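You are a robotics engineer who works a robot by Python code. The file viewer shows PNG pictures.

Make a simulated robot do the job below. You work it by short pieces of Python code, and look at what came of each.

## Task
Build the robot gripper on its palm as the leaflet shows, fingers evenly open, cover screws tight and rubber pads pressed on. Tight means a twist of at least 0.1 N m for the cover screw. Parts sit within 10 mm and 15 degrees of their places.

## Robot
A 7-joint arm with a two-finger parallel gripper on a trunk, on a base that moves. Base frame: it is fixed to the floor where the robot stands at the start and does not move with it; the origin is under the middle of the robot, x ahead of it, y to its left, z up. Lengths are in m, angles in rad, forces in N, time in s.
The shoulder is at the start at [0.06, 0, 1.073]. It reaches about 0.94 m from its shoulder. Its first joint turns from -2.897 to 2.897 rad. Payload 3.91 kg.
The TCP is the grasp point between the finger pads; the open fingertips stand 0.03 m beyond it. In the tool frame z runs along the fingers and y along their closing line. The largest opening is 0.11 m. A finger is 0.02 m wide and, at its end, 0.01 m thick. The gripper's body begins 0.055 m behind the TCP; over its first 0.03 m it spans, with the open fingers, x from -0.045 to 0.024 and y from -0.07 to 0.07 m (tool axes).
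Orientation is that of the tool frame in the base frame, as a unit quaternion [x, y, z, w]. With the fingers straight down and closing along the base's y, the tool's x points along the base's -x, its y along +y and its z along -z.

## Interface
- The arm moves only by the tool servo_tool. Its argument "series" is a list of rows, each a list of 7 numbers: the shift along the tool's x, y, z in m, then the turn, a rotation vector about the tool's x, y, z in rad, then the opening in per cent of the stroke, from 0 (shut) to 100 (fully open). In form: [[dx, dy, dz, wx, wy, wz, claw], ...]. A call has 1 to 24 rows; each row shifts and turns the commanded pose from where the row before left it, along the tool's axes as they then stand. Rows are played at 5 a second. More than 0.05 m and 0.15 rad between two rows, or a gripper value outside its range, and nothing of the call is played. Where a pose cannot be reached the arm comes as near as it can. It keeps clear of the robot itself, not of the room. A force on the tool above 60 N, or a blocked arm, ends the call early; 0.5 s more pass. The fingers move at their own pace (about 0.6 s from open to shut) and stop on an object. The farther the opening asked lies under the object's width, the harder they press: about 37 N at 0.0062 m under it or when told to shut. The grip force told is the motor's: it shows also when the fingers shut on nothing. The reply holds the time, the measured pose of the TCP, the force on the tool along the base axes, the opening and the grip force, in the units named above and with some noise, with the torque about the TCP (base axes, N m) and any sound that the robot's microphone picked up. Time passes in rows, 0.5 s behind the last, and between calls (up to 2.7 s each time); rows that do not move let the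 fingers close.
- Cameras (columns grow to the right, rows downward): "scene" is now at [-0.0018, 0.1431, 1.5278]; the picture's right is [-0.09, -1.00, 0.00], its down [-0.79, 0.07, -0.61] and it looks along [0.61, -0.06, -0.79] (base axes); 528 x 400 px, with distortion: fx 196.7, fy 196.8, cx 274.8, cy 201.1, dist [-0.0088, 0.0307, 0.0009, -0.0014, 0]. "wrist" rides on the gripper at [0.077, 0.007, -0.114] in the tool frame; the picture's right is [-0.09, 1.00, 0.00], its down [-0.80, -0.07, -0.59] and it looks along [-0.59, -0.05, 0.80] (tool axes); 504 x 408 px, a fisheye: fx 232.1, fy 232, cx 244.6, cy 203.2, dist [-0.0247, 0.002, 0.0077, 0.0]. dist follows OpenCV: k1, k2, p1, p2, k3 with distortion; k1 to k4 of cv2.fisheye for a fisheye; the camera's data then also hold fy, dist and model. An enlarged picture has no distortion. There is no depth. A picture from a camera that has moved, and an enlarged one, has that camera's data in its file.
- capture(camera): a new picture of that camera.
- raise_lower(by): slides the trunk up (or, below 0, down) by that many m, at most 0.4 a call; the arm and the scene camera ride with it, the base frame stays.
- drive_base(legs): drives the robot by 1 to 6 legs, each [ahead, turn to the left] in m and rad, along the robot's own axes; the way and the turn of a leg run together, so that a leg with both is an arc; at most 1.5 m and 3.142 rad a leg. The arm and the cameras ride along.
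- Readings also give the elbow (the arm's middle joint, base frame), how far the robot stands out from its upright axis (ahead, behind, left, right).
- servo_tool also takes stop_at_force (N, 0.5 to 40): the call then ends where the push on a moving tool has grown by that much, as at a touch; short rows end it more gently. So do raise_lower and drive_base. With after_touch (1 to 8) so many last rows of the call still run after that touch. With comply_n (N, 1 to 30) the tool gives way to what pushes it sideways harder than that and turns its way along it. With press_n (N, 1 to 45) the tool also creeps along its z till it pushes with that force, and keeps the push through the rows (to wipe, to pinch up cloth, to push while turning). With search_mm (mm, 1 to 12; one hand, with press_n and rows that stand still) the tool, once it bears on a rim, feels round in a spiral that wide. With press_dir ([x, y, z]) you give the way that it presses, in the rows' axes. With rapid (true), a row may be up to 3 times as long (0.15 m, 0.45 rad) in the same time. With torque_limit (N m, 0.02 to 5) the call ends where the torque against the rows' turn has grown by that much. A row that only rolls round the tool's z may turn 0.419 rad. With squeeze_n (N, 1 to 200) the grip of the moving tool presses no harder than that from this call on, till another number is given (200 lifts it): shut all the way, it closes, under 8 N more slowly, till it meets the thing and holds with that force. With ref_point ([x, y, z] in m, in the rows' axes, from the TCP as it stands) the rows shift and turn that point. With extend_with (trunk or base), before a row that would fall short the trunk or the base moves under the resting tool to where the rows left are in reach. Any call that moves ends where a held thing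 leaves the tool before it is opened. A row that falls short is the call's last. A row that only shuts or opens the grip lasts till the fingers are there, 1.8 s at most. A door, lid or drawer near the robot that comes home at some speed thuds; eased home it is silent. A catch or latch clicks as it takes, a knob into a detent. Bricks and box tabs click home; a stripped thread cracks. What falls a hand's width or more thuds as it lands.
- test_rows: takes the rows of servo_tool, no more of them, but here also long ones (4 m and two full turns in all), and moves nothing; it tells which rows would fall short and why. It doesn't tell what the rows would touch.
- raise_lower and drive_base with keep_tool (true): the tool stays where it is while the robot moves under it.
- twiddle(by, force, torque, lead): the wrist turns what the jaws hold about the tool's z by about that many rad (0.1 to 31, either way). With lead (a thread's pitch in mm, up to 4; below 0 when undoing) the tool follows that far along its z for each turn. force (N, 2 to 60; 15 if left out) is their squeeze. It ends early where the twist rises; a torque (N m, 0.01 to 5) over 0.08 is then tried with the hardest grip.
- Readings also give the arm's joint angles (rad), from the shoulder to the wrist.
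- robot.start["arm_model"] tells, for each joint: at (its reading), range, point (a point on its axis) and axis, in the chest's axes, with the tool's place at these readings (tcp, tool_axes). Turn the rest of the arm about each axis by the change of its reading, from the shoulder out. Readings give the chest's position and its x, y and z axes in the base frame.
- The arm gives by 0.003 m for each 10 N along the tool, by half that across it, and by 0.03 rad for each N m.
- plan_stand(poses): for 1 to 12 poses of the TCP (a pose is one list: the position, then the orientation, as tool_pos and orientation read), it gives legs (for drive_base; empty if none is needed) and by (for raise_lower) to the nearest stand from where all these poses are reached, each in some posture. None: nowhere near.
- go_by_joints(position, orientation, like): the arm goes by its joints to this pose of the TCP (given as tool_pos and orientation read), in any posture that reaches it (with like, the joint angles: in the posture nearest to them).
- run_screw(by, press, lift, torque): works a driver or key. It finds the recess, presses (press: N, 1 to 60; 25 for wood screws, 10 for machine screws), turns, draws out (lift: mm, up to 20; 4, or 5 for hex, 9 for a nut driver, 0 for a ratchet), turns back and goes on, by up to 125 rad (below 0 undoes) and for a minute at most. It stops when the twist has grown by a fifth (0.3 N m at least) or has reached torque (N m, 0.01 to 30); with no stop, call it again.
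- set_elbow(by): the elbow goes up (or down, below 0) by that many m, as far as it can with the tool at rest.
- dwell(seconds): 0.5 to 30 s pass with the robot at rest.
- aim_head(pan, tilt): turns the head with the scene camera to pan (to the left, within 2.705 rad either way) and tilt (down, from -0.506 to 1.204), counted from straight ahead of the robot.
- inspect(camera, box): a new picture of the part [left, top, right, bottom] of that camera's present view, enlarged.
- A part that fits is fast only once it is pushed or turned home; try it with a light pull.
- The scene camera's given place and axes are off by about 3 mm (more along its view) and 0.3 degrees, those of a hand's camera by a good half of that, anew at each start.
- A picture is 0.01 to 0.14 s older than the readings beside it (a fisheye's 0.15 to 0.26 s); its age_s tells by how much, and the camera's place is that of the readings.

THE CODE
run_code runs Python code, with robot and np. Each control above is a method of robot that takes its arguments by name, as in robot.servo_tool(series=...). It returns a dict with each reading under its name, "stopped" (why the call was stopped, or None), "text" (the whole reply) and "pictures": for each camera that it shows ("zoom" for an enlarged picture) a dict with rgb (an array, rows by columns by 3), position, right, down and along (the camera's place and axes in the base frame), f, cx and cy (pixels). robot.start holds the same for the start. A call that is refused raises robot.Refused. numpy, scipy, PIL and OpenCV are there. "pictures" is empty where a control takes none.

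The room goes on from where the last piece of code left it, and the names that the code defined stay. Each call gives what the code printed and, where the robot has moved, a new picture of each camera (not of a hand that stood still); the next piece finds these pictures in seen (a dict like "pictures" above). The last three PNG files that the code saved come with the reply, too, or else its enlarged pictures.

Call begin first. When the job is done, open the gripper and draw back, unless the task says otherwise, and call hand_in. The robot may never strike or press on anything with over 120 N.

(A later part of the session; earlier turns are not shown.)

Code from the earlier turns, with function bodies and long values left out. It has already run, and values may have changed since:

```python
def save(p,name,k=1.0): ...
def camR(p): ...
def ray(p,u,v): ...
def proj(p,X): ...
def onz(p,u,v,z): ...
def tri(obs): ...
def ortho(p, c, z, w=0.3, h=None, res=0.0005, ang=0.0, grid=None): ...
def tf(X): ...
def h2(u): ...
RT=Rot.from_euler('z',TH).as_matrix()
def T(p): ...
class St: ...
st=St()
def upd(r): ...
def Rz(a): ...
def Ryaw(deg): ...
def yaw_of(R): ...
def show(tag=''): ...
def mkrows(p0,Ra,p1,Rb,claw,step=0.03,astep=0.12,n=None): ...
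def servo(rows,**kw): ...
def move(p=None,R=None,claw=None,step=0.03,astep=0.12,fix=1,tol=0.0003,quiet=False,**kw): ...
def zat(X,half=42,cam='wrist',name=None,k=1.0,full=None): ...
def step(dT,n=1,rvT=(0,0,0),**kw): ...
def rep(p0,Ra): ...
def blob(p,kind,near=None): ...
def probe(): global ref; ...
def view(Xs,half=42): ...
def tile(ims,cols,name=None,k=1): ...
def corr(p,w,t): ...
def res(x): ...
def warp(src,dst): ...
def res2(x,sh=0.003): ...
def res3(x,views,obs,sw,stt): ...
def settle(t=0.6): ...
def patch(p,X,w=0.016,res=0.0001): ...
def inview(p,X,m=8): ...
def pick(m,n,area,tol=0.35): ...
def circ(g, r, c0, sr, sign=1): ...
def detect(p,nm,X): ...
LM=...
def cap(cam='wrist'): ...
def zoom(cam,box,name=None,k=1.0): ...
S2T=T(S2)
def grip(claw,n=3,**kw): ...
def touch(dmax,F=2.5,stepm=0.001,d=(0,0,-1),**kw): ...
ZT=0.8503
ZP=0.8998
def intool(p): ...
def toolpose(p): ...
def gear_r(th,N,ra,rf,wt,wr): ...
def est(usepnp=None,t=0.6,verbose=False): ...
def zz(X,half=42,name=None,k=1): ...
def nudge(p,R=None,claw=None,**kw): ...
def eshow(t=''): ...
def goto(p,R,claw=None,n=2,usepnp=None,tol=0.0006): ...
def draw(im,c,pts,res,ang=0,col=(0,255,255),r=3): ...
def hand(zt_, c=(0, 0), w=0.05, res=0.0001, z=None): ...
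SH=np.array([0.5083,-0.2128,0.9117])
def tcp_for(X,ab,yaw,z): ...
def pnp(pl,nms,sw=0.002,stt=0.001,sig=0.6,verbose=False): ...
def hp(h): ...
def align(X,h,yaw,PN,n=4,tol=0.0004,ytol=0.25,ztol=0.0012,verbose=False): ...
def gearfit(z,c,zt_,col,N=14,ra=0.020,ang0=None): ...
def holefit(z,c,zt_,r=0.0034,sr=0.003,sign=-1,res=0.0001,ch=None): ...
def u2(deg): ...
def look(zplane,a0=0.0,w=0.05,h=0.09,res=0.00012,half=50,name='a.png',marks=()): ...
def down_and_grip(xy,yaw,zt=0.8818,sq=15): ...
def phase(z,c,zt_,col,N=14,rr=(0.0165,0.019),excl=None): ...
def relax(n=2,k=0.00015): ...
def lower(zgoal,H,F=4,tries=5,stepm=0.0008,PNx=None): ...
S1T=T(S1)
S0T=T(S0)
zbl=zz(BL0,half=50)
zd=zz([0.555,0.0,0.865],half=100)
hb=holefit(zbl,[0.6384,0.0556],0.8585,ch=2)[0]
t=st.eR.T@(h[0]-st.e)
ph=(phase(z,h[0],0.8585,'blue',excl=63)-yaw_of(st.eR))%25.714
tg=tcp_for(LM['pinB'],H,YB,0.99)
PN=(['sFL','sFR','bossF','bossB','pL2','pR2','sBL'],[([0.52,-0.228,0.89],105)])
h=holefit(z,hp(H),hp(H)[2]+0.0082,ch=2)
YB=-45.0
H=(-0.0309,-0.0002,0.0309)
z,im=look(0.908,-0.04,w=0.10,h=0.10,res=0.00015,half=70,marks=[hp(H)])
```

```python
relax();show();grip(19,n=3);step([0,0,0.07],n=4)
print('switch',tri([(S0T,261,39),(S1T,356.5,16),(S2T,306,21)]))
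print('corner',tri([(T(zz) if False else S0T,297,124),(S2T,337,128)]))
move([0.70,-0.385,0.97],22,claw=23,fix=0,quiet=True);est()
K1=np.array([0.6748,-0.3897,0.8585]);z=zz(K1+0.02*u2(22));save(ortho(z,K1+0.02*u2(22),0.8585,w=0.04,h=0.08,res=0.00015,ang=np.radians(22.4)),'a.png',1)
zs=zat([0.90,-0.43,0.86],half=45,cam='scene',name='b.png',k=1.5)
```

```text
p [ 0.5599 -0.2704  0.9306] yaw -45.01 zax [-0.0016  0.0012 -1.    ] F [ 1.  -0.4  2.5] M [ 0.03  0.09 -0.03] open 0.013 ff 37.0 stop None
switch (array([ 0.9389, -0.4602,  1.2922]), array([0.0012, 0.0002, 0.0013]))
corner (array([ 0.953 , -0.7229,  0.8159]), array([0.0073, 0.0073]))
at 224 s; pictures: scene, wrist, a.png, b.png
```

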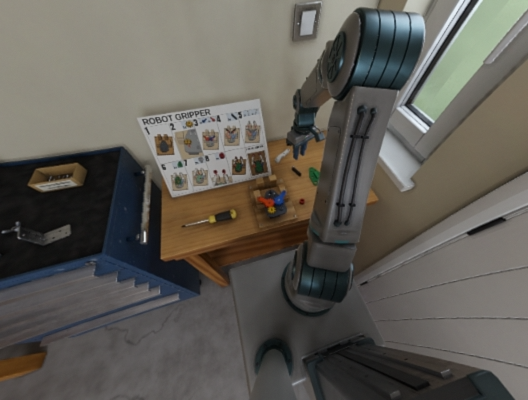

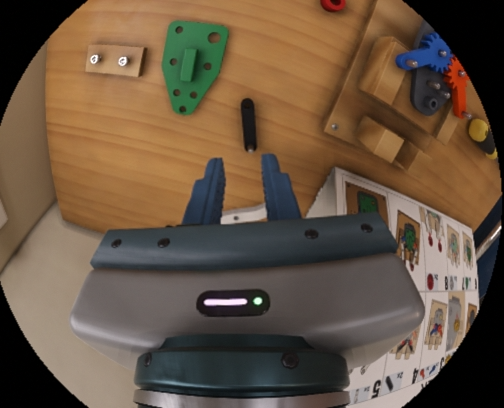

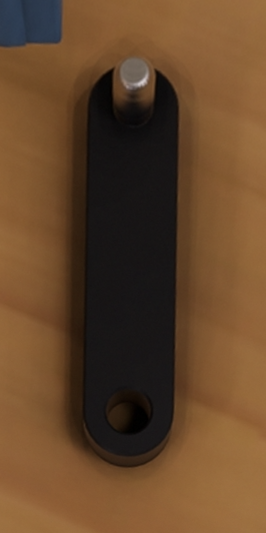

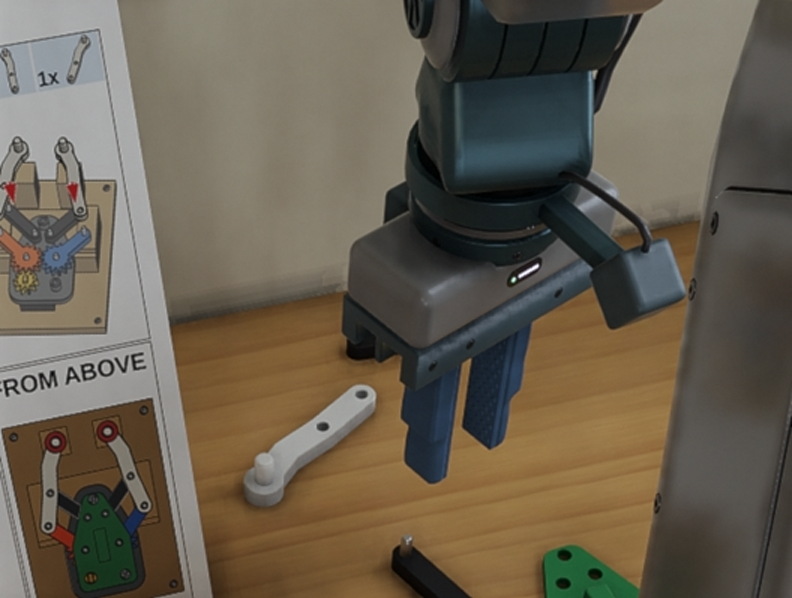

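```python
K1=K1-0.0015*u2(22.4)+0.0006*u2(112.4)
tg=K1+0.026*u2(21.6);goto([tg[0],tg[1],0.905],21.6,n=1)
z,im=look(0.8585,-0.005,h=0.075,name=None)
h=holefit(z,K1,0.8585,sign=1,ch=0);print(h,st.eR.T@(h[0]-st.e))
down_and_grip(K1+0.026*u2(21.6),21.6)
z,im2=look(0.8585,-0.005,h=0.075,name=None)
def gam(im,g=0.55): return (255*(im/255.)**g).astype(np.uint8)
tile([gam(im),gam(im2)],2,'a.png');
```

```text
est [ 698.1 -381.9  904.6] yaw 21.31 tilt [ 0.5 -0.4] F [0.3 0.  0.1] M [-0.   -0.02  0.01] open 0.0257 ff 0.1
(array([ 0.6734, -0.3899,  0.8585]), np.float64(0.8316966971954131)) [0.0259 0.0015 0.0461]
down est [ 698.8 -379.8  881.9] yaw 21.85 tilt [ 1.3 -0.9] F [-0.3 -0.2  0.1] M [0.03 0.01 0.01] open 0.0257 ff 0.0
held est [ 699.  -379.9  881.7] yaw 21.85 tilt [ 1.3 -1. ] F [ 0.3 -0.1  0.6] M [0.02 0.03 0.03] open 0.0122 ff 37.0
at 231 s; pictures: scene, wrist, a.png
```

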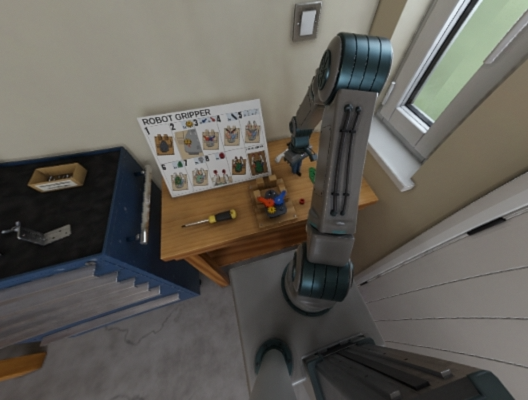

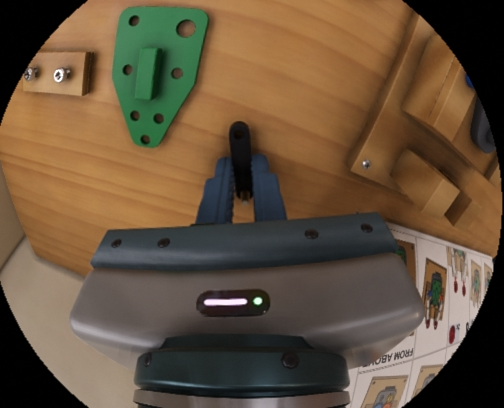

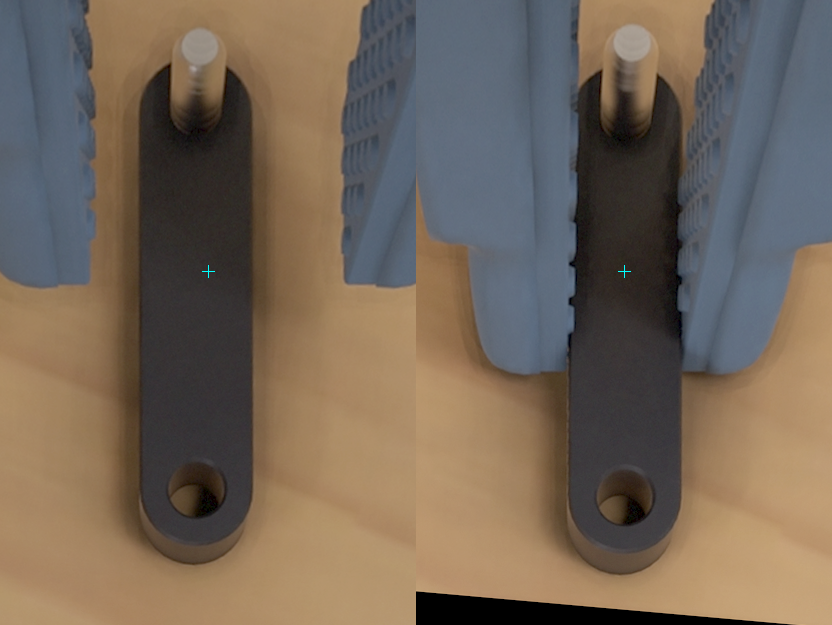

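```python
H=(-0.0270,-0.0001,0.0314);Y=-44.9
move(st.p+[0,0,0.11],fix=0,quiet=True)
tg=tcp_for(LM['pR2'],H,Y,0.985);move(tg,Y,fix=0,quiet=True)
PN=(['sFL','sFR','bossF','bossB','pL2','pinR','pinB','sBL'],[([0.535,-0.228,0.89],105)])
align(LM['pR2']+[0,0,0.012],H,Y,PN,n=1)
align(LM['pR2']+[0,0,0.002],H,Y,PN,n=4,tol=0.0006)
print(lower(ZP,H,PNx=PN))
z,im=look(0.908,-0.02,w=0.10,h=0.10,res=0.00015,half=70,marks=[hp(H)],name=None);save(gam(im,0.7),'a.png')
```

```text
pnp [ 0.3  0.2  0.2  1.2  0.1 -0.7] [('sFL', 0.1), ('sFR', 0.1), ('bossF', 0.1), ('bossB', 0.0), ('pL2', 0.2), ('pinR', 0.2), ('pinB', 0.2)]
 err mm [ -1.21  -1.74 -30.03] yaw err -0.31 tilt [-1.9  4.8] F [-0.1 -0.4  0.1]
 err mm [-0.62  1.62 -1.19] yaw err 0.15 tilt [-2.5  3.9] F [ 0.2  0.2 -0.2]
pnp [-0.4 -0.2  0.6  0.7  0.4  0.1] [('sFL', 0.2), ('sFR', 0.2), ('bossF', 0.2), ('bossB', 0.4), ('pL2', 0.6), ('pinR', 0.3), ('pinB', 0.4)]
 err mm [ -0.73   1.57 -11.13] yaw err 0.14 tilt [-2.5  3.9] F [-0.1  0.  -0.3]
 err mm [ 0.56  1.18 -0.72] yaw err 0.21 tilt [-2.5  3.6] F [-0.  -0.2 -0.1]
 err mm [-0.1  -0.12  0.6 ] yaw err 0.23 tilt [-1.   4.4] F [ 0.1  0.  -0.3]
  stop [ 570.3 -239.8  901.1] F [ 0.6  0.1 -0.2] M [-0.02 -0.01  0.02]
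  stop [ 570.6 -239.5  900.9] F [ 0.1 -1.8  0.4] M [-0.05  0.02  0.04]
  stop [ 570.6 -239.6  901. ] F [-0.4 -0.3  0.2] M [-0.01 -0.01  0.  ]
False
at 252 s; pictures: scene, wrist, a.png
```

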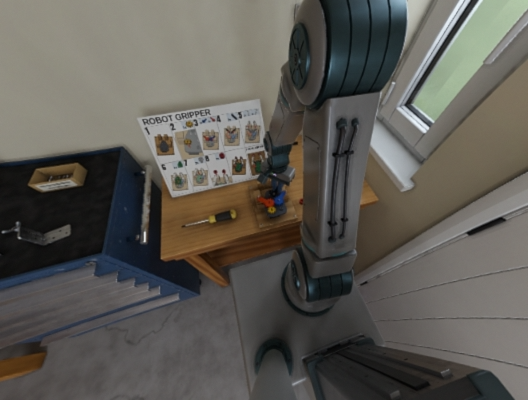

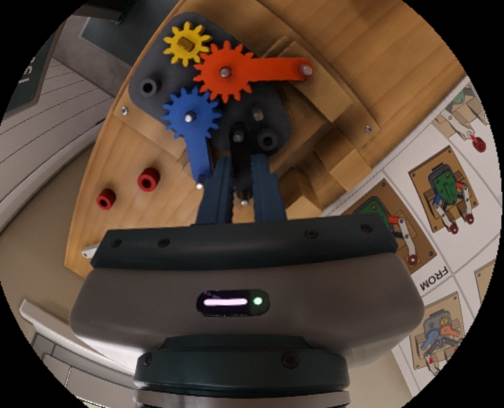

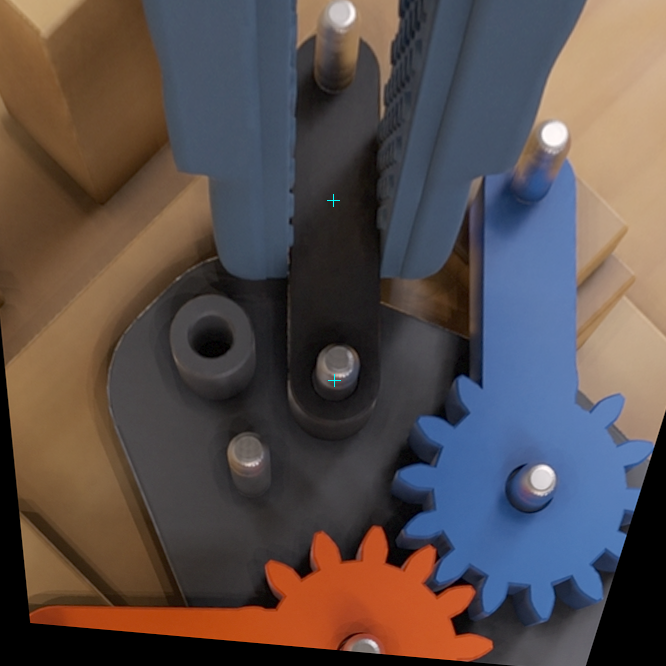

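```python
grip(17,n=3);show();step([0,0,0.07],n=4)
move([0.70,-0.39,1.0],0,claw=22,fix=0,quiet=True)
K2=np.array([0.871,-0.447,0.8585])
move([0.83,-0.42,0.96],84,fix=0,quiet=True);est();eshow();print(st.q,RT.T@np.array(st.r['elbow']))
z=zz(K2+0.02*u2(84));save(gam(ortho(z,K2+0.02*u2(84),0.8585,w=0.04,h=0.08,res=0.00015,ang=np.radians(84))),'a.png',1)
zs=zat([0.86,-0.42,1.0],half=60,cam='scene',name='b.png',k=1.5)
```

```text
p [ 0.5901 -0.2589  0.9326] yaw -45.13 zax [-0.0012 -0.0016 -1.    ] F [ 0.3 -0.1 -0.6] M [ 0.01 -0.02 -0.02] open 0.0182 ff 0.1 stop None
 est [ 828.3 -422.7  961.3] yaw 83.61 tilt [5.4 2.9] F [-0.1  0.1 -0.1] M [-0.03 -0.01 -0.01] open 0.0244 ff 0.0
[0.553, 0.834, 0.445, 1.318, -0.367, 1.066, -1.515] [ 0.5064 -0.3927  1.3048]
at 259 s; pictures: scene, wrist, a.png, b.png
```

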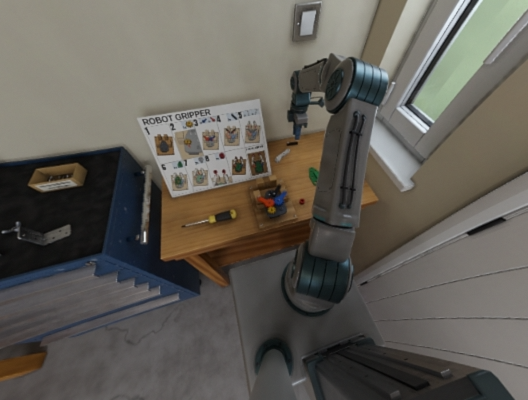

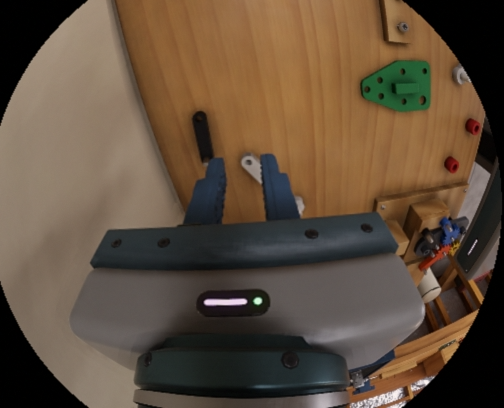

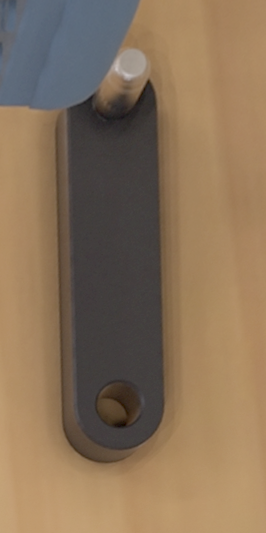

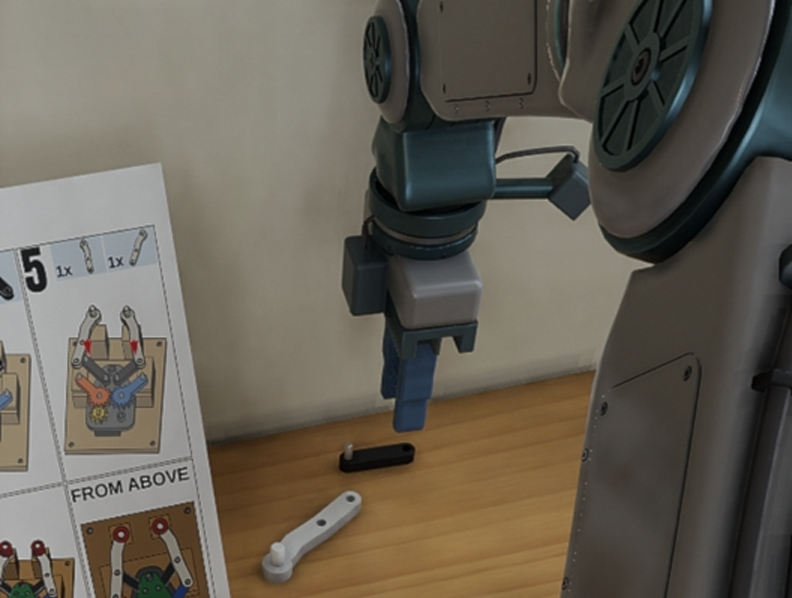

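```python
K2=np.array([0.8686,-0.4474,0.8585]);tg=K2+0.026*u2(85.3)
move([tg[0],tg[1],0.93],85.3,fix=0,step=0.006,stop_at_force=6)
goto([tg[0],tg[1],0.903],85.3,n=1)
z,im=look(0.8585,-0.005,h=0.075,name=None)
down_and_grip(tg,85.3)
z,im2=look(0.8585,-0.005,h=0.075,name=None)
tile([gam(im),gam(im2)],2,'a.png');
```

```text
move p [ 0.8714 -0.422   0.931 ] yaw 85.27 zax [ 0.     -0.0045 -1.    ] F [ 0.3  0.7 -0.2] M [ 0.01 -0.01  0.  ] open 0.0244 ff 0.0 stop None
 est [ 870.4 -422.3  902.5] yaw 85.52 tilt [0.2 2.5] F [-0.3 -0.1 -0. ] M [-0.01  0.02 -0.02] open 0.0244 ff 0.1
down est [ 872.  -421.5  882.2] yaw 84.97 tilt [-2.6 -5.7] F [ 0.   0.1 -0.1] M [-0.01  0.03  0.  ] open 0.0244 ff 0.0
held est [ 872.4 -421.5  882. ] yaw 84.97 tilt [-3.3 -6.7] F [0.1 0.  0.7] M [-0.    0.04  0.  ] open 0.0124 ff 34.6
at 270 s; pictures: scene, wrist, a.png
```

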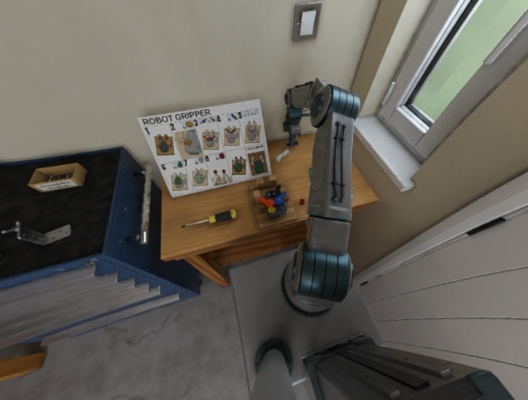

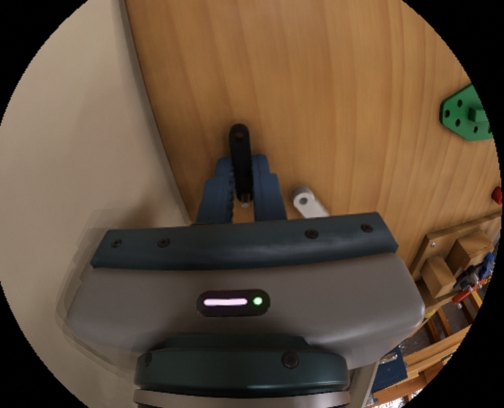

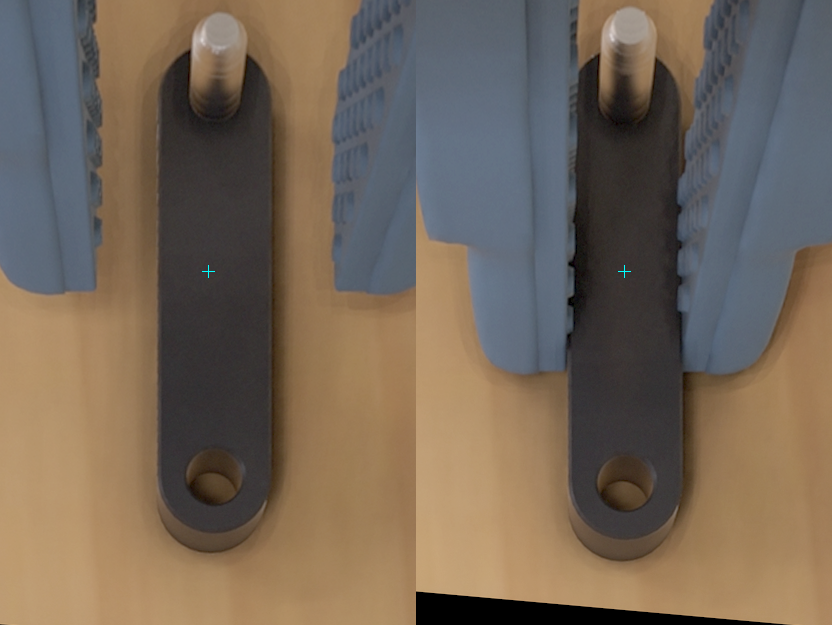

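```python
H=(-0.0252,-0.0002,0.0317);Y=44.2
move(st.p+[-0.003,0,0.03],fix=0,quiet=True);move([0.80,-0.43,0.98],fix=0,quiet=True);move([0.64,-0.36,1.0],60,fix=0,quiet=True)
tg=tcp_for(LM['pL2'],H,Y,0.99);move(tg,Y,fix=0,quiet=True)
PN=(['sFL','sFR','bossF','bossB','pR2','pinR','pinB','sBR'],[([0.535,-0.235,0.89],105)])
align(LM['pL2']+[0,0,0.012],H,Y,PN,n=1)
align(LM['pL2']+[0,0,0.002],H,Y,PN,n=4,tol=0.0006)
print(lower(ZP+0.0004,H,PNx=PN))
z,im=look(0.908,-0.02,w=0.10,h=0.10,res=0.00015,half=70,marks=[hp(H)],name=None);save(gam(im,0.7),'a.png')
```

```text
pnp [-0.  -1.8  0.3 -1.1  0.3  1.1] [('sFL', 0.5), ('sFR', 0.4), ('bossF', 0.7), ('bossB', 0.2), ('pR2', 0.5), ('pinB', 0.6), ('sBR', 0.3)]
 err mm [  0.66   3.17 -31.48] yaw err -0.13 tilt [2.8 0.8] F [-0.1  0.3 -0.2]
 err mm [-0.78 -0.46  0.21] yaw err -0.14 tilt [ 1.3 -1.7] F [-0.2  0.3  0. ]
pnp [ 0.3  0.   0.9 -0.1  1.3  0.4] [('sFL', 0.4), ('sFR', 0.3), ('bossF', 0.4), ('bossB', 0.2), ('pR2', 0.1), ('pinR', 0.0), ('pinB', 0.1), ('sBR', 0.3)]
 err mm [-0.74 -0.46 -9.87] yaw err -0.14 tilt [ 1.3 -1.6] F [-0.1 -0.   0.1]
 err mm [-0.13 -1.16  0.56] yaw err -0.17 tilt [ 1.  -0.2] F [-0.5  0.1 -0. ]
 err mm [ 0.14 -0.33 -0.32] yaw err -0.15 tilt [ 1.  -1.1] F [ 0.2  0.2 -0.3]
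  stop [ 570.6 -221.6  900.4] F [2.  1.1 0.2] M [ 0.05 -0.04  0.05]
True
at 286 s; pictures: scene, wrist, a.png
```

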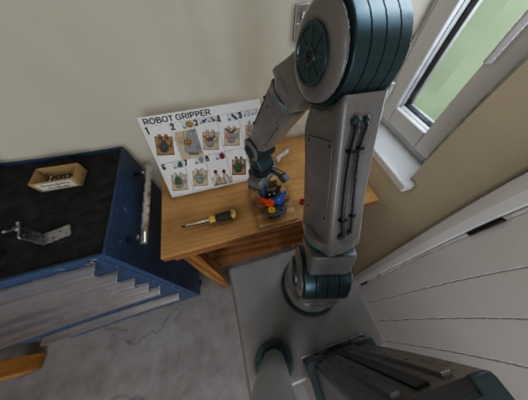

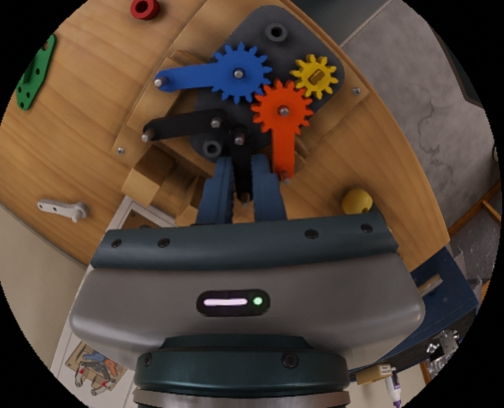

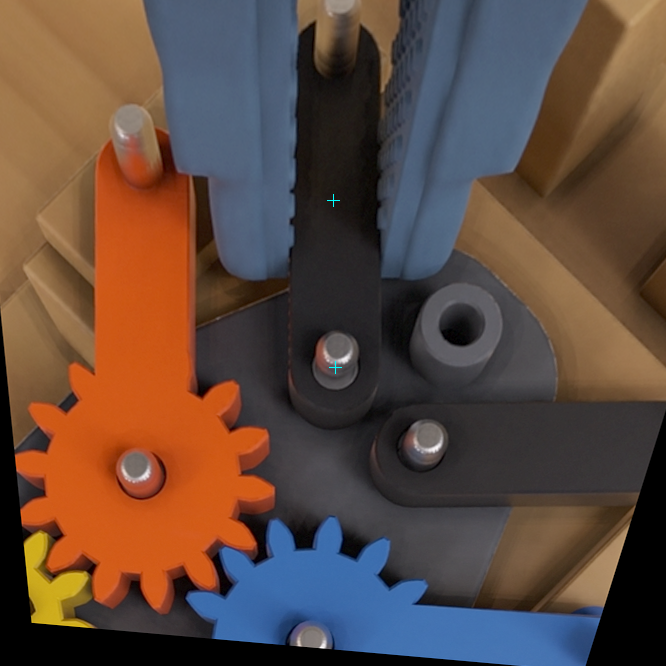

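```python
relax(1);grip(17,n=3);step([0,0,0.07],n=4)
PNall=(['sFL','sFR','sBL','sBR','bossF','bossB','pL2','pR2','pinR','pinB'],[([0.575,-0.231,0.89],110)])
G={'lr':LM['pinR']+0.045*u2(44.3),'lk':LM['pL2']+0.045*u2(44.2),'rb':LM['pinB']+0.045*u2(-45),'rk':LM['pR2']+0.045*u2(-45)}
sv=[]
for p,y in [([0.60,-0.18,1.0],60),([0.655,-0.231,1.0],0),([0.60,-0.28,1.0],-60)]:
    move(p,y,claw=60,fix=0,quiet=True);est(PNall,verbose=True)
    sv.append(dict(L=zz([0.59,-0.186,0.915]),R=zz([0.59,-0.276,0.915]),A=zz([0.59,-0.231,0.91],half=95)))
pats=[]
for v in sv:
    for n in G:
        X=G[n].copy();X[2]=0.921;pats.append(patch(v['L' if n[0]=='l' else 'R'],X,0.014)[0])
tile(pats,4,'a.png')
save(ortho(sv[1]['A'],[0.59,-0.231],0.908,w=0.16,h=0.18,res=0.00025),'b.png')
```

```text
pnp [-0.4 -0.4  0.6 -0.3  0.5  0.6] [('sFL', 0.3), ('sFR', 0.2), ('sBL', 0.4), ('sBR', 0.3), ('bossF', 0.3), ('bossB', 0.3), ('pL2', 0.1), ('pR2', 0.1), ('pinR', 0.2), ('pinB', 0.1)]
pnp [ 0.2 -1.   0.7  0.5  1.5 -0. ] [('sFR', 0.7), ('sBL', 0.5), ('sBR', 0.1), ('bossF', 0.3), ('bossB', 0.2), ('pL2', 0.2), ('pR2', 0.1), ('pinR', 0.3), ('pinB', 0.1)]
pnp [-0.2 -0.3  0.1 -0.4 -0.1 -0.4] [('sFL', 0.1), ('sFR', 0.0), ('sBL', 0.4), ('sBR', 0.3), ('bossF', 0.2), ('bossB', 0.2), ('pL2', 0.3), ('pR2', 0.2), ('pinR', 0.1), ('pinB', 0.2)]
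at 297 s; pictures: scene, wrist, a.png, b.png
```

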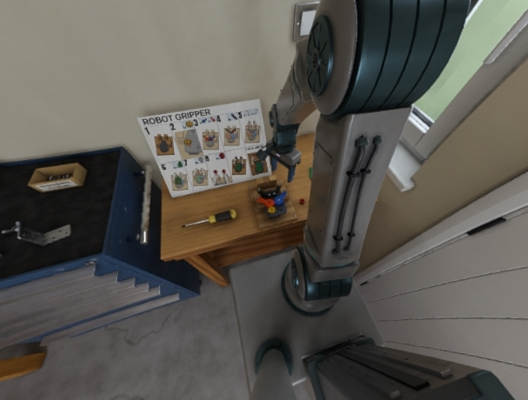

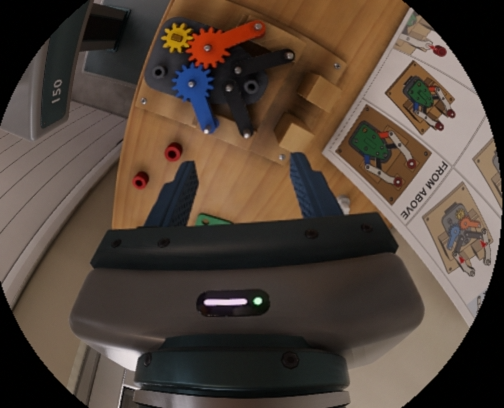

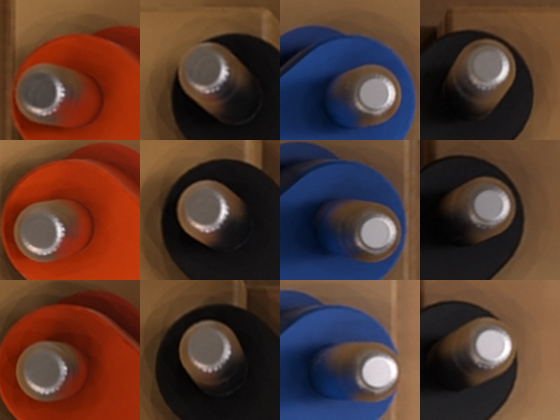

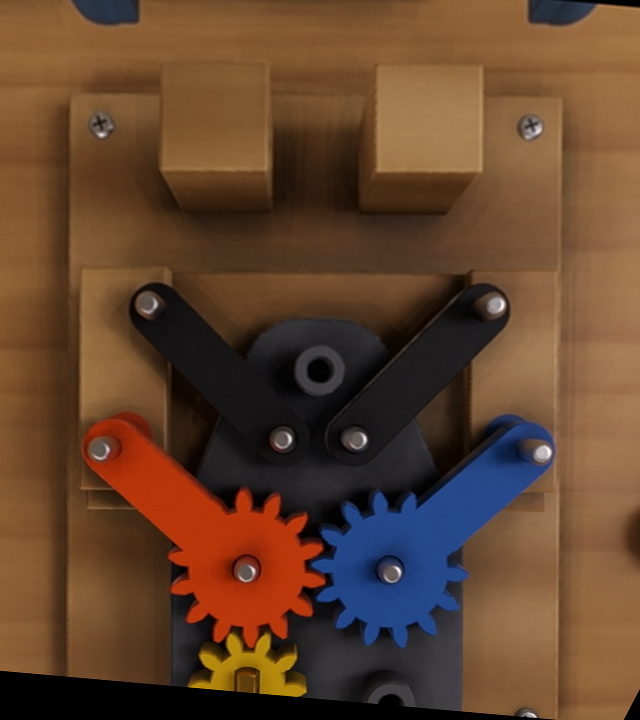

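```python
def pintop(z,X,sr=0.004):
    im,back=patch(z,X,0.016);c,sc=circ(im.mean(2),19,(80,80),sr/0.0001,1);return back(c),sc
base={'lr':'pinR','lk':'pL2','rb':'pinB','rk':'pR2'}
for n in G:
    X=G[n].copy();X[2]=0.921
    ob=[]
    for v in sv:
        z=v['L' if n[0]=='l' else 'R'];q,sc=pintop(z,X);ob.append((z,*proj(z,q)))
    P,e=tri(ob);G[n]=P;d=P-LM[base[n]];print(n,np.round(P*1000,1),np.round(e*1000,2),'len %.1f ang %.1f'%(np.linalg.norm(d[:2])*1000,np.degrees(np.arctan2(d[1],d[0]))))
print(np.linalg.norm(G['lr']-G['lk']),np.linalg.norm(G['rb']-G['rk']),np.linalg.norm(LM['pinR']-LM['pL2']))
z=zz(SH+[0.01,0,0]);save(ortho(z,SH+[0.015,-0.01,0],0.908,w=0.07,res=0.00012),'a.png')
```

```text
lr [ 568. -179.  921.] [0.1  0.16 0.17] len 45.1 ang 48.8
lk [ 602.3 -190.3  920.7] [0.12 0.11 0.14] len 44.9 ang 44.5
rb [ 567.4 -282.3  922.1] [0.22 0.07 0.23] len 45.0 ang -49.3
rk [ 602.1 -271.4  921.8] [0.06 0.04 0.04] len 44.9 ang -44.8
0.0361073275875521 0.036307187882684555 0.03316624342793824
at 297 s; pictures: a.png
```

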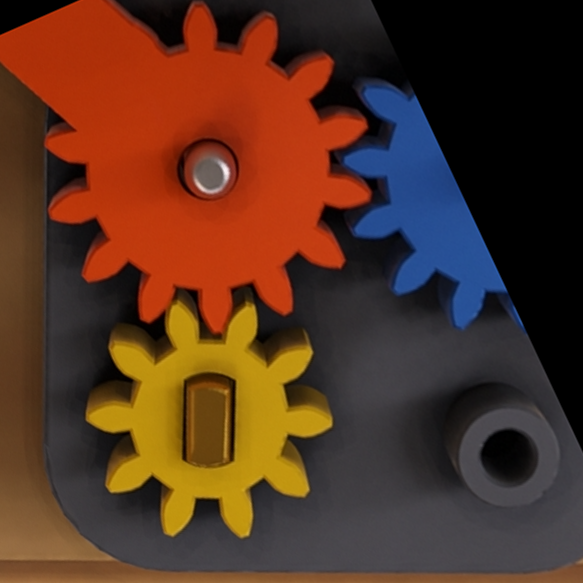

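```python
def linkang(col):
    c=LM['pinR' if col=='red' else 'pinB'];nom=44.6 if col=='red' else -45.4
    z=zz([c[0],c[1],0.908],half=45);ph=phase(z,c,0.908,col,excl=nom)
    return nom+((ph-6.43-nom+12.857)%25.714-12.857),z
print('check',linkang('red')[0],linkang('blue')[0])
PL=(['sFL','sFR','bossF','bossB','pR2','pL2','pinR','pinB'],[([0.535,-0.225,0.89],105)])
def pushpose(col,across,z):
    s_=1 if col=='red' else -1;nom=44.6 if col=='red' else -45.4;c=LM['pinR' if col=='red' else 'pinB']
    p=c+0.032*u2(nom)+s_*across*u2(nom+90);p[2]=z;return p
move(pushpose('red',0.026,0.99),44.6,claw=0,fix=0,quiet=True,squeeze_n=10)
goto(pushpose('red',0.026,0.955),44.6,usepnp=PL,n=1)
nudge(pushpose('red',0.0255,0.9318));est(PL);eshow()
nudge(pushpose('red',0.021,0.9318),step=0.002);est(PL);eshow();a,z=linkang('red');print(a)
z,im=look(0.908,-0.01,w=0.10,h=0.10,res=0.00015,half=70)
```

```text
check 47.66360296491655 -48.40270246736254
 est [ 542.6 -170.9  953.8] yaw 44.51 tilt [ 2.8 -1.8] F [-0.2  0.  -0.4] M [-0.03 -0.01 -0.03] open 0.0 ff 28.4
 est [ 541.9 -172.8  931.4] yaw 44.50 tilt [2.5 0.5] F [-0.1 -0.   0.2] M [-0.01  0.02  0.01] open 0.0 ff 28.3
 est [ 547.5 -176.5  931.2] yaw 44.46 tilt [ 4.3 -1.6] F [-0.4  0.1  0.3] M [-0.01 -0.02  0.01] open 0.0 ff 28.9
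47.46918219220074
at 307 s; pictures: scene, wrist, a.png
```

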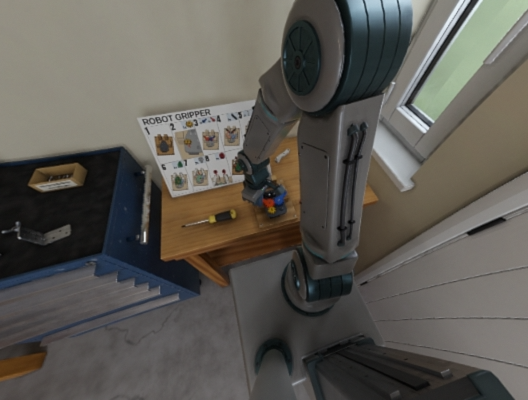

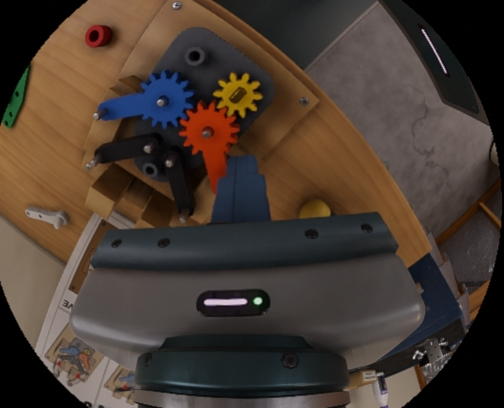

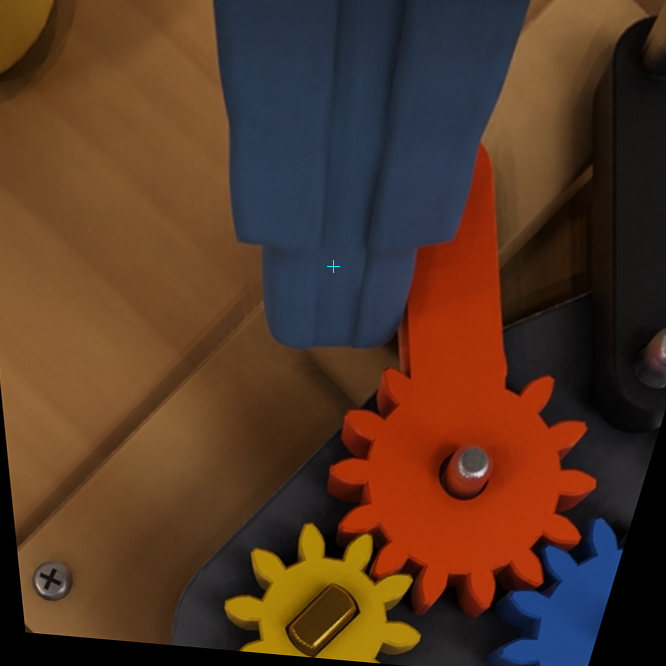

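```python
def pushto(col,goal):
    s_=1 if col=='red' else -1;nom=44.6 if col=='red' else -45.4
    for i in range(8):
        a,z=linkang(col);e=(a-goal)*s_;print(col,'%.2f'%a,'F',np.round(st.Fm,1),np.round(st.e*1000,1))
        if e<0.45 or np.linalg.norm(st.Fm)>5: break
        d=np.clip(np.radians(e)*0.042*0.6,0.0004,0.0012)
        step(-s_*d*u2(nom+90),n=2);est(PL)
    step(s_*0.004*u2(nom+90),n=1);step([0,0,0.05],n=3)
pushto('red',44.6)
PL=(['sFL','sFR','bossF','bossB','pR2','pL2','pinR','pinB'],[([0.535,-0.235,0.89],105)])
move(pushpose('blue',0.026,0.985),-45.4,fix=0,quiet=True)
goto(pushpose('blue',0.026,0.955),-45.4,usepnp=PL,n=1)
nudge(pushpose('blue',0.0255,0.9318));est(PL);eshow()
nudge(pushpose('blue',0.0205,0.9318),step=0.002);est(PL);eshow()
pushto('blue',-45.4)
def survey_pins():
    move([0.655,-0.231,1.0],0,fix=0,quiet=True);est(PNall)
    v=dict(L=zz([0.59,-0.186,0.915]),R=zz([0.59,-0.276,0.915]))
    for n in G:
        X=G[n].copy();X[2]=0.9215;P,sc=pintop(v['L' if n[0]=='l' else 'R'],X,0.005);G[n]=P;d=P-LM[base[n]];print(n,np.round(P*1000,1),'len %.1f ang %.1f'%(np.linalg.norm(d[:2])*1000,np.degrees(np.arctan2(d[1],d[0]))))
    print(np.linalg.norm(G['lr']-G['lk']),np.linalg.norm(G['rb']-G['rk']))
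    save(draw(ortho(zz([0.59,-0.231,0.91],half=95),[0.59,-0.231],0.9215,w=0.16,h=0.18,res=0.00025),[0.59,-0.231],list(G.values()),0.00025),'a.png')
survey_pins()
```

```text
red 47.47 F [-0.4  0.1  0.3] [ 547.5 -176.5  931.2]
red 47.48 F [ 0.  -0.2  0.1] [ 547.5 -176.5  931.2]
red 46.71 F [ 0.3  0.1 -0.2] [ 548.3 -177.8  931.2]
red 46.67 F [-0.3  0.2 -0.3] [ 548.2 -177.7  931.2]
red 45.77 F [ 0.2  0.2 -0.2] [ 549.8 -178.   931.7]
red 43.86 F [ 0.2 -0.3 -0.3] [ 550.5 -179.3  931.5]
 est [ 542.3 -288.6  954.9] yaw -45.68 tilt [6.8 0.6] F [0.1 0.1 0.2] M [ 0.02  0.03 -0.02] open 0.0 ff 28.9
 est [ 540.7 -289.7  931.3] yaw -45.68 tilt [6.9 0. ] F [ 0.4 -0.1  0. ] M [-0.01 -0.03  0.  ] open 0.0 ff 28.5
 est [ 546.4 -284.7  931.1] yaw -45.66 tilt [7.3 1.5] F [-0.4  0.1 -0.3] M [ 0.01  0.04 -0.03] open 0.0 ff 29.2
blue -46.81 F [-0.4  0.1 -0.3] [ 546.4 -284.7  931.1]
blue -46.77 F [-0.1 -0.3 -0.2] [ 547.2 -283.8  931. ]
blue -46.82 F [ 0.1  0.1 -0.2] [ 547.3 -283.8  930.9]
blue -46.75 F [-0.   0.3  0. ] [ 547.6 -282.7  932.1]
blue -46.22 F [-0.5  0.  -0. ] [ 548.6 -282.9  931.8]
blue -46.24 F [ 0.1 -0.1 -0. ] [ 548.6 -283.   931.9]
blue -46.08 F [-0.5 -0.   0.4] [ 548.8 -282.4  931.4]
blue -46.07 F [-0.1 -0.1 -0. ] [ 548.8 -282.3  931.3]
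lr [ 571.6 -182.4  921.5] len 45.2 ang 42.5
lk [ 602.2 -190.3  921.5] len 44.9 ang 44.6
rb [ 570.8 -279.1  921.5] len 45.1 ang -43.4
rk [ 602.2 -271.4  921.5] len 45.0 ang -44.7
0.031600416836441894 0.03226775063322081
at 336 s; pictures: scene, wrist, a.png
```

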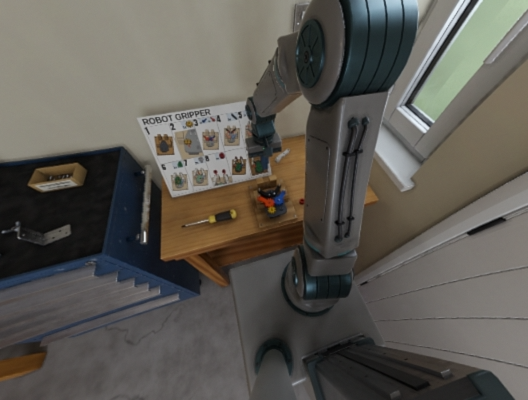

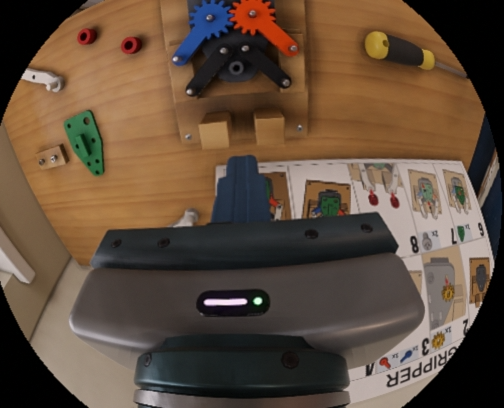

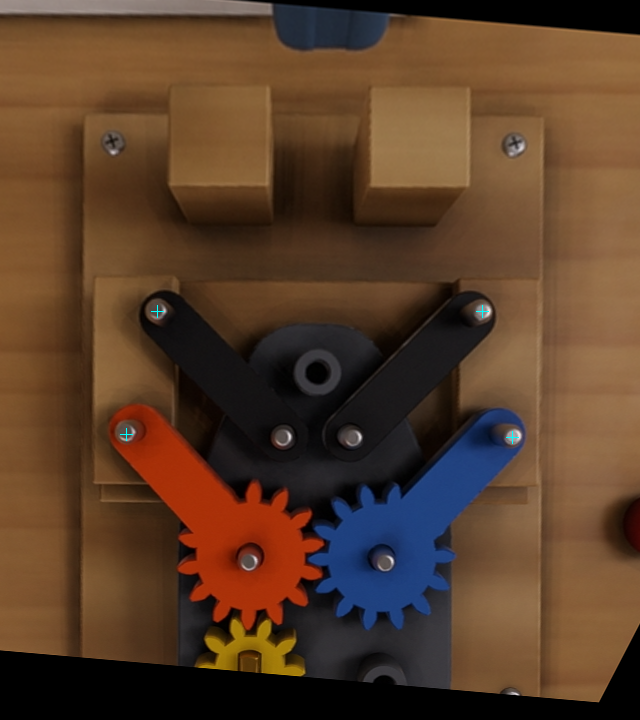

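```python
WR=np.array([0.5021,-0.5483,0.8585]);WF=np.array([0.5196,-0.5196,0.8585])
def two_holes(z,A,B,zt=0.8585,r=0.0034):
    a,sa=holefit(z,A,zt,r);b,sb=holefit(z,B,zt,r);d=b-a
    print('holes',np.round(a*1000,1),np.round(b*1000,1),'sc %.1f %.1f len %.2f ang %.2f'%(sa,sb,np.linalg.norm(d)*1000,np.degrees(np.arctan2(d[1],d[0]))))
    return a,b,np.degrees(np.arctan2(d[1],d[0]))
m=(WR+WF)/2
move([0.56,-0.45,0.99],40,claw=24,fix=0,quiet=True,squeeze_n=200)
goto([m[0],m[1],0.93],58.6,n=0);goto([m[0],m[1],0.905],58.6,n=0);print(st.q)
z,im=look(0.8585,0.015,h=0.11,res=0.00015,half=55)
WR,WF,Y=two_holes(z,WR,WF)
```

```text
est [ 510.2 -536.   931.4] yaw 58.18 tilt [-3.  -1.4] F [ 0.3 -0.1 -0.4] M [0.01 0.01 0.  ] open 0.0257 ff 0.0
 est [ 510.6 -533.7  903.5] yaw 58.75 tilt [ 5.  -3.9] F [ 0.2  0.1 -0. ] M [-0.03  0.01  0.02] open 0.0257 ff 0.0
[1.042, 0.456, 0.267, 2.211, -0.244, 0.496, -1.606]
holes [ 502.  -545.8  858.5] [ 519.4 -517.4  858.5] sc 2.4 2.2 len 33.39 ang 58.59
at 341 s; pictures: scene, wrist, a.png
```

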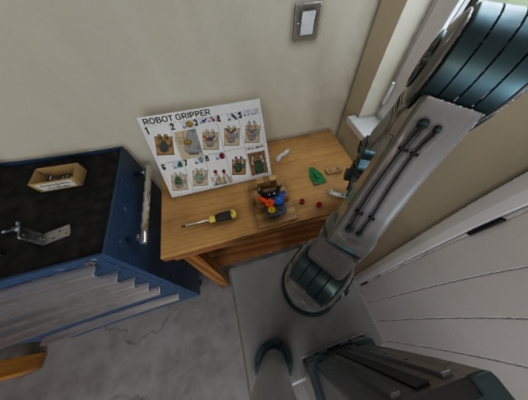

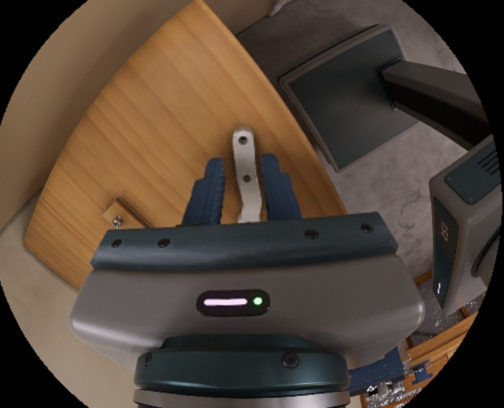

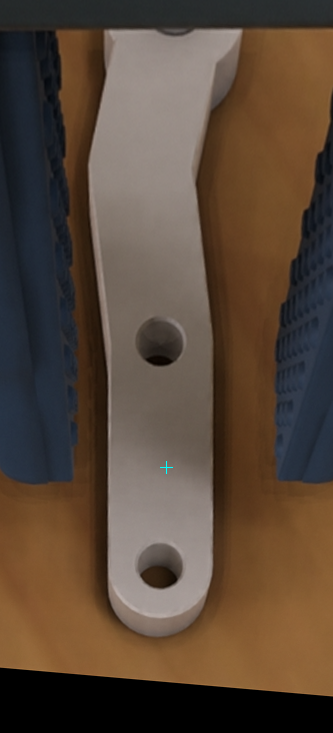

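```python
down_and_grip(WR+0.019*u2(Y),Y)
z,im=look(0.8585,0.0,h=0.07,res=0.00012,half=50)
a,b,y=two_holes(z,WR,WF)
def inhand(X):
    t=st.eR.T@(np.array([X[0],X[1],ZT])-st.e);return np.array([-t[0],t[1],t[2]])
HR,HF=inhand(a),inhand(b);print(HR,HF,y-yaw_of(st.eR));dY=y-yaw_of(st.eR)
```

```text
down est [ 511.8 -527.7  882.9] yaw 58.80 tilt [-2.5 -1.6] F [ 0.1 -0.1  0.3] M [ 0.   -0.01  0.  ] open 0.0257 ff 0.1
held est [ 511.8 -527.9  882.6] yaw 58.79 tilt [-2.2 -0.5] F [ 0.1 -0.1  0.4] M [0.02 0.01 0.  ] open 0.0144 ff 37.0
holes [ 501.8 -544.2  858.5] [ 519.6 -515.8  858.5] sc 2.4 1.2 len 33.52 ang 57.92
[-0.0191  0.      0.0323] [ 0.0144 -0.0005  0.0322] -0.8701660949018404
at 347 s; pictures: scene, wrist, a.png
```

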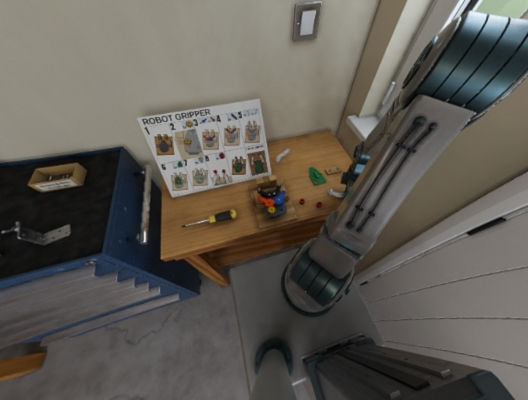

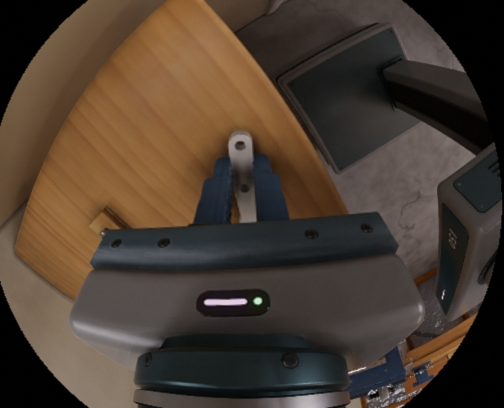

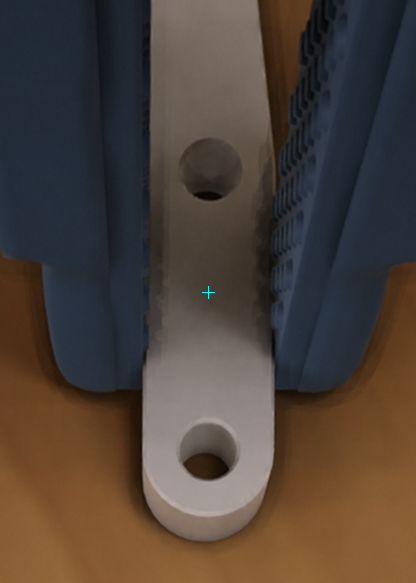

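```python
H=(-0.0024,-0.0002,0.0323);Y=-15.0
M=(G['lr']+G['lk'])/2
move(st.p+[0,0,0.115],fix=0,quiet=True)
tg=tcp_for(M,H,Y,0.995);move(tg,Y,fix=0,quiet=True)
PN=(['sFL','sFR','bossF','bossB','pR2','pL2','pinR','pinB'],[([0.535,-0.228,0.89],105)])
align(M+[0,0,0.012],H,Y,PN,n=1)
align(M+[0,0,0.002],H,Y,PN,n=4,tol=0.0005)
print(lower(0.9083,H,PNx=PN))
z,im=look(0.916,0.0,w=0.10,h=0.10,res=0.00015,half=70,marks=[hp(HR),hp(HF)],name=None);save(gam(im,0.8),'a.png')
zs=zat([0.60,-0.2,0.91],half=25,cam='scene',name='b.png',k=1.3)
```

```text
pnp [-0.2  0.  -0.3  0.2  0.7 -0. ] [('sFL', 0.1), ('sFR', 0.1), ('bossF', 0.1), ('bossB', 0.1), ('pR2', 0.1), ('pL2', 0.0), ('pinR', 0.2), ('pinB', 0.1)]
 err mm [ -1.2   -3.51 -30.48] yaw err -0.05 tilt [3.9 3.2] F [ 0.  -0.2 -0. ]
 err mm [-1.31  1.59 -0.56] yaw err 0.44 tilt [-0.   2.2] F [-0.3 -0.3  0.1]
pnp [-0.   0.5 -0.3  0.7  0.1  0.5] [('sFL', 0.0), ('sFR', 0.1), ('bossF', 0.2), ('bossB', 0.1), ('pR2', 0.1), ('pL2', 0.3), ('pinR', 0.3), ('pinB', 0.2)]
 err mm [ -1.41   1.58 -10.63] yaw err 0.43 tilt [-0.   2.3] F [-0.   0.5 -0.3]
 err mm [-0.17 -0.41  0.66] yaw err -0.15 tilt [-2.5 -5.4] F [-0.3 -0.1 -0.2]
  stop [ 586.6 -185.8  910. ] F [ 0.5 -0.   0.6] M [ 0.02 -0.01  0.01]
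  stop [ 587.5 -185.8  910. ] F [-0.1  0.   0.2] M [-0.    0.01  0.03]
False
at 361 s; pictures: scene, wrist, a.png, b.png
```

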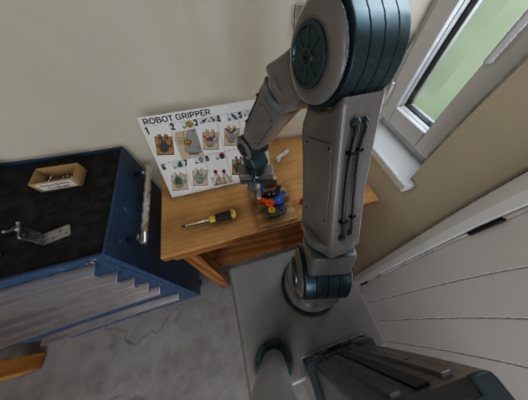

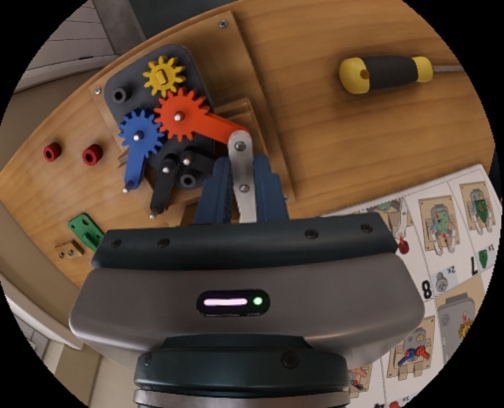

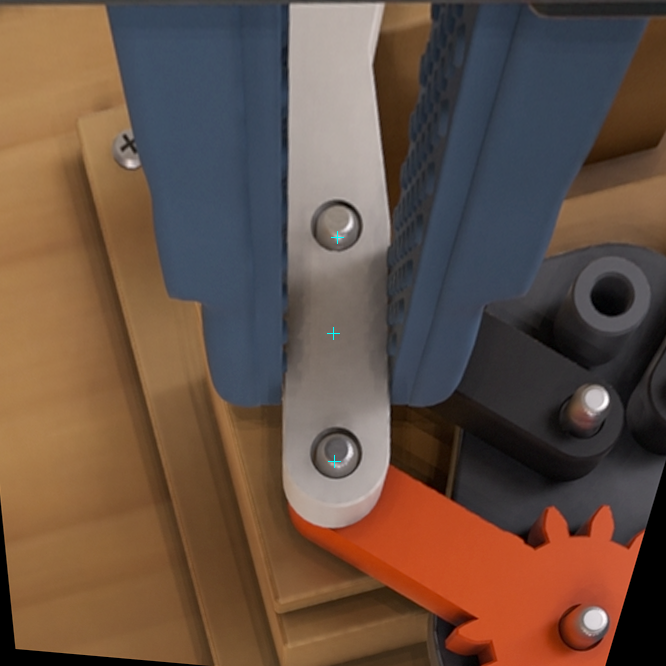

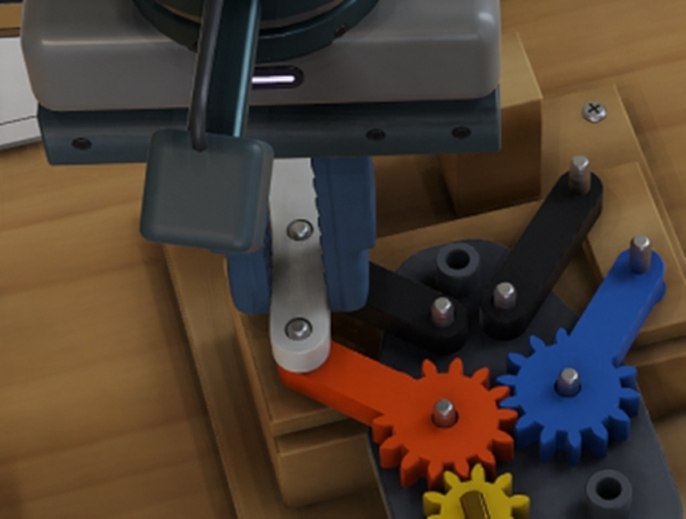

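```python
grip(19,n=3);est(PN);z1=zz([0.585,-0.186,0.917]);step([0,0,0.06],n=4)
move([0.60,-0.19,1.0],70,claw=60,fix=0,quiet=True);est(PNall);z2=zz([0.595,-0.19,0.917],half=50)
move([0.60,-0.26,1.0],-70,fix=0,quiet=True);est(PNall);z3=zz([0.595,-0.19,0.917],half=50)
for X in ([0.5705,-0.1815],[0.6025,-0.1903]):
    ob=[]
    for z in(z1,z2,z3):
        q,sc=holefit(z,X,0.9175,0.0035);ob.append((z,*proj(z,q)))
    print(tri(ob))
tile([ortho(z,[0.605,-0.195],0.917,w=0.07,h=0.13,res=0.0002) for z in(z2,z3)],2,'a.png')
zs=zat([0.60,-0.21,0.91],half=28,cam='scene',name='b.png',k=1.3)
```

```text
(array([ 0.5708, -0.1813,  0.9199]), array([0.    , 0.0001, 0.0002]))
(array([ 0.6029, -0.19  ,  0.9203]), array([0.    , 0.0001, 0.0001]))
at 373 s; pictures: scene, wrist, a.png, b.png
```

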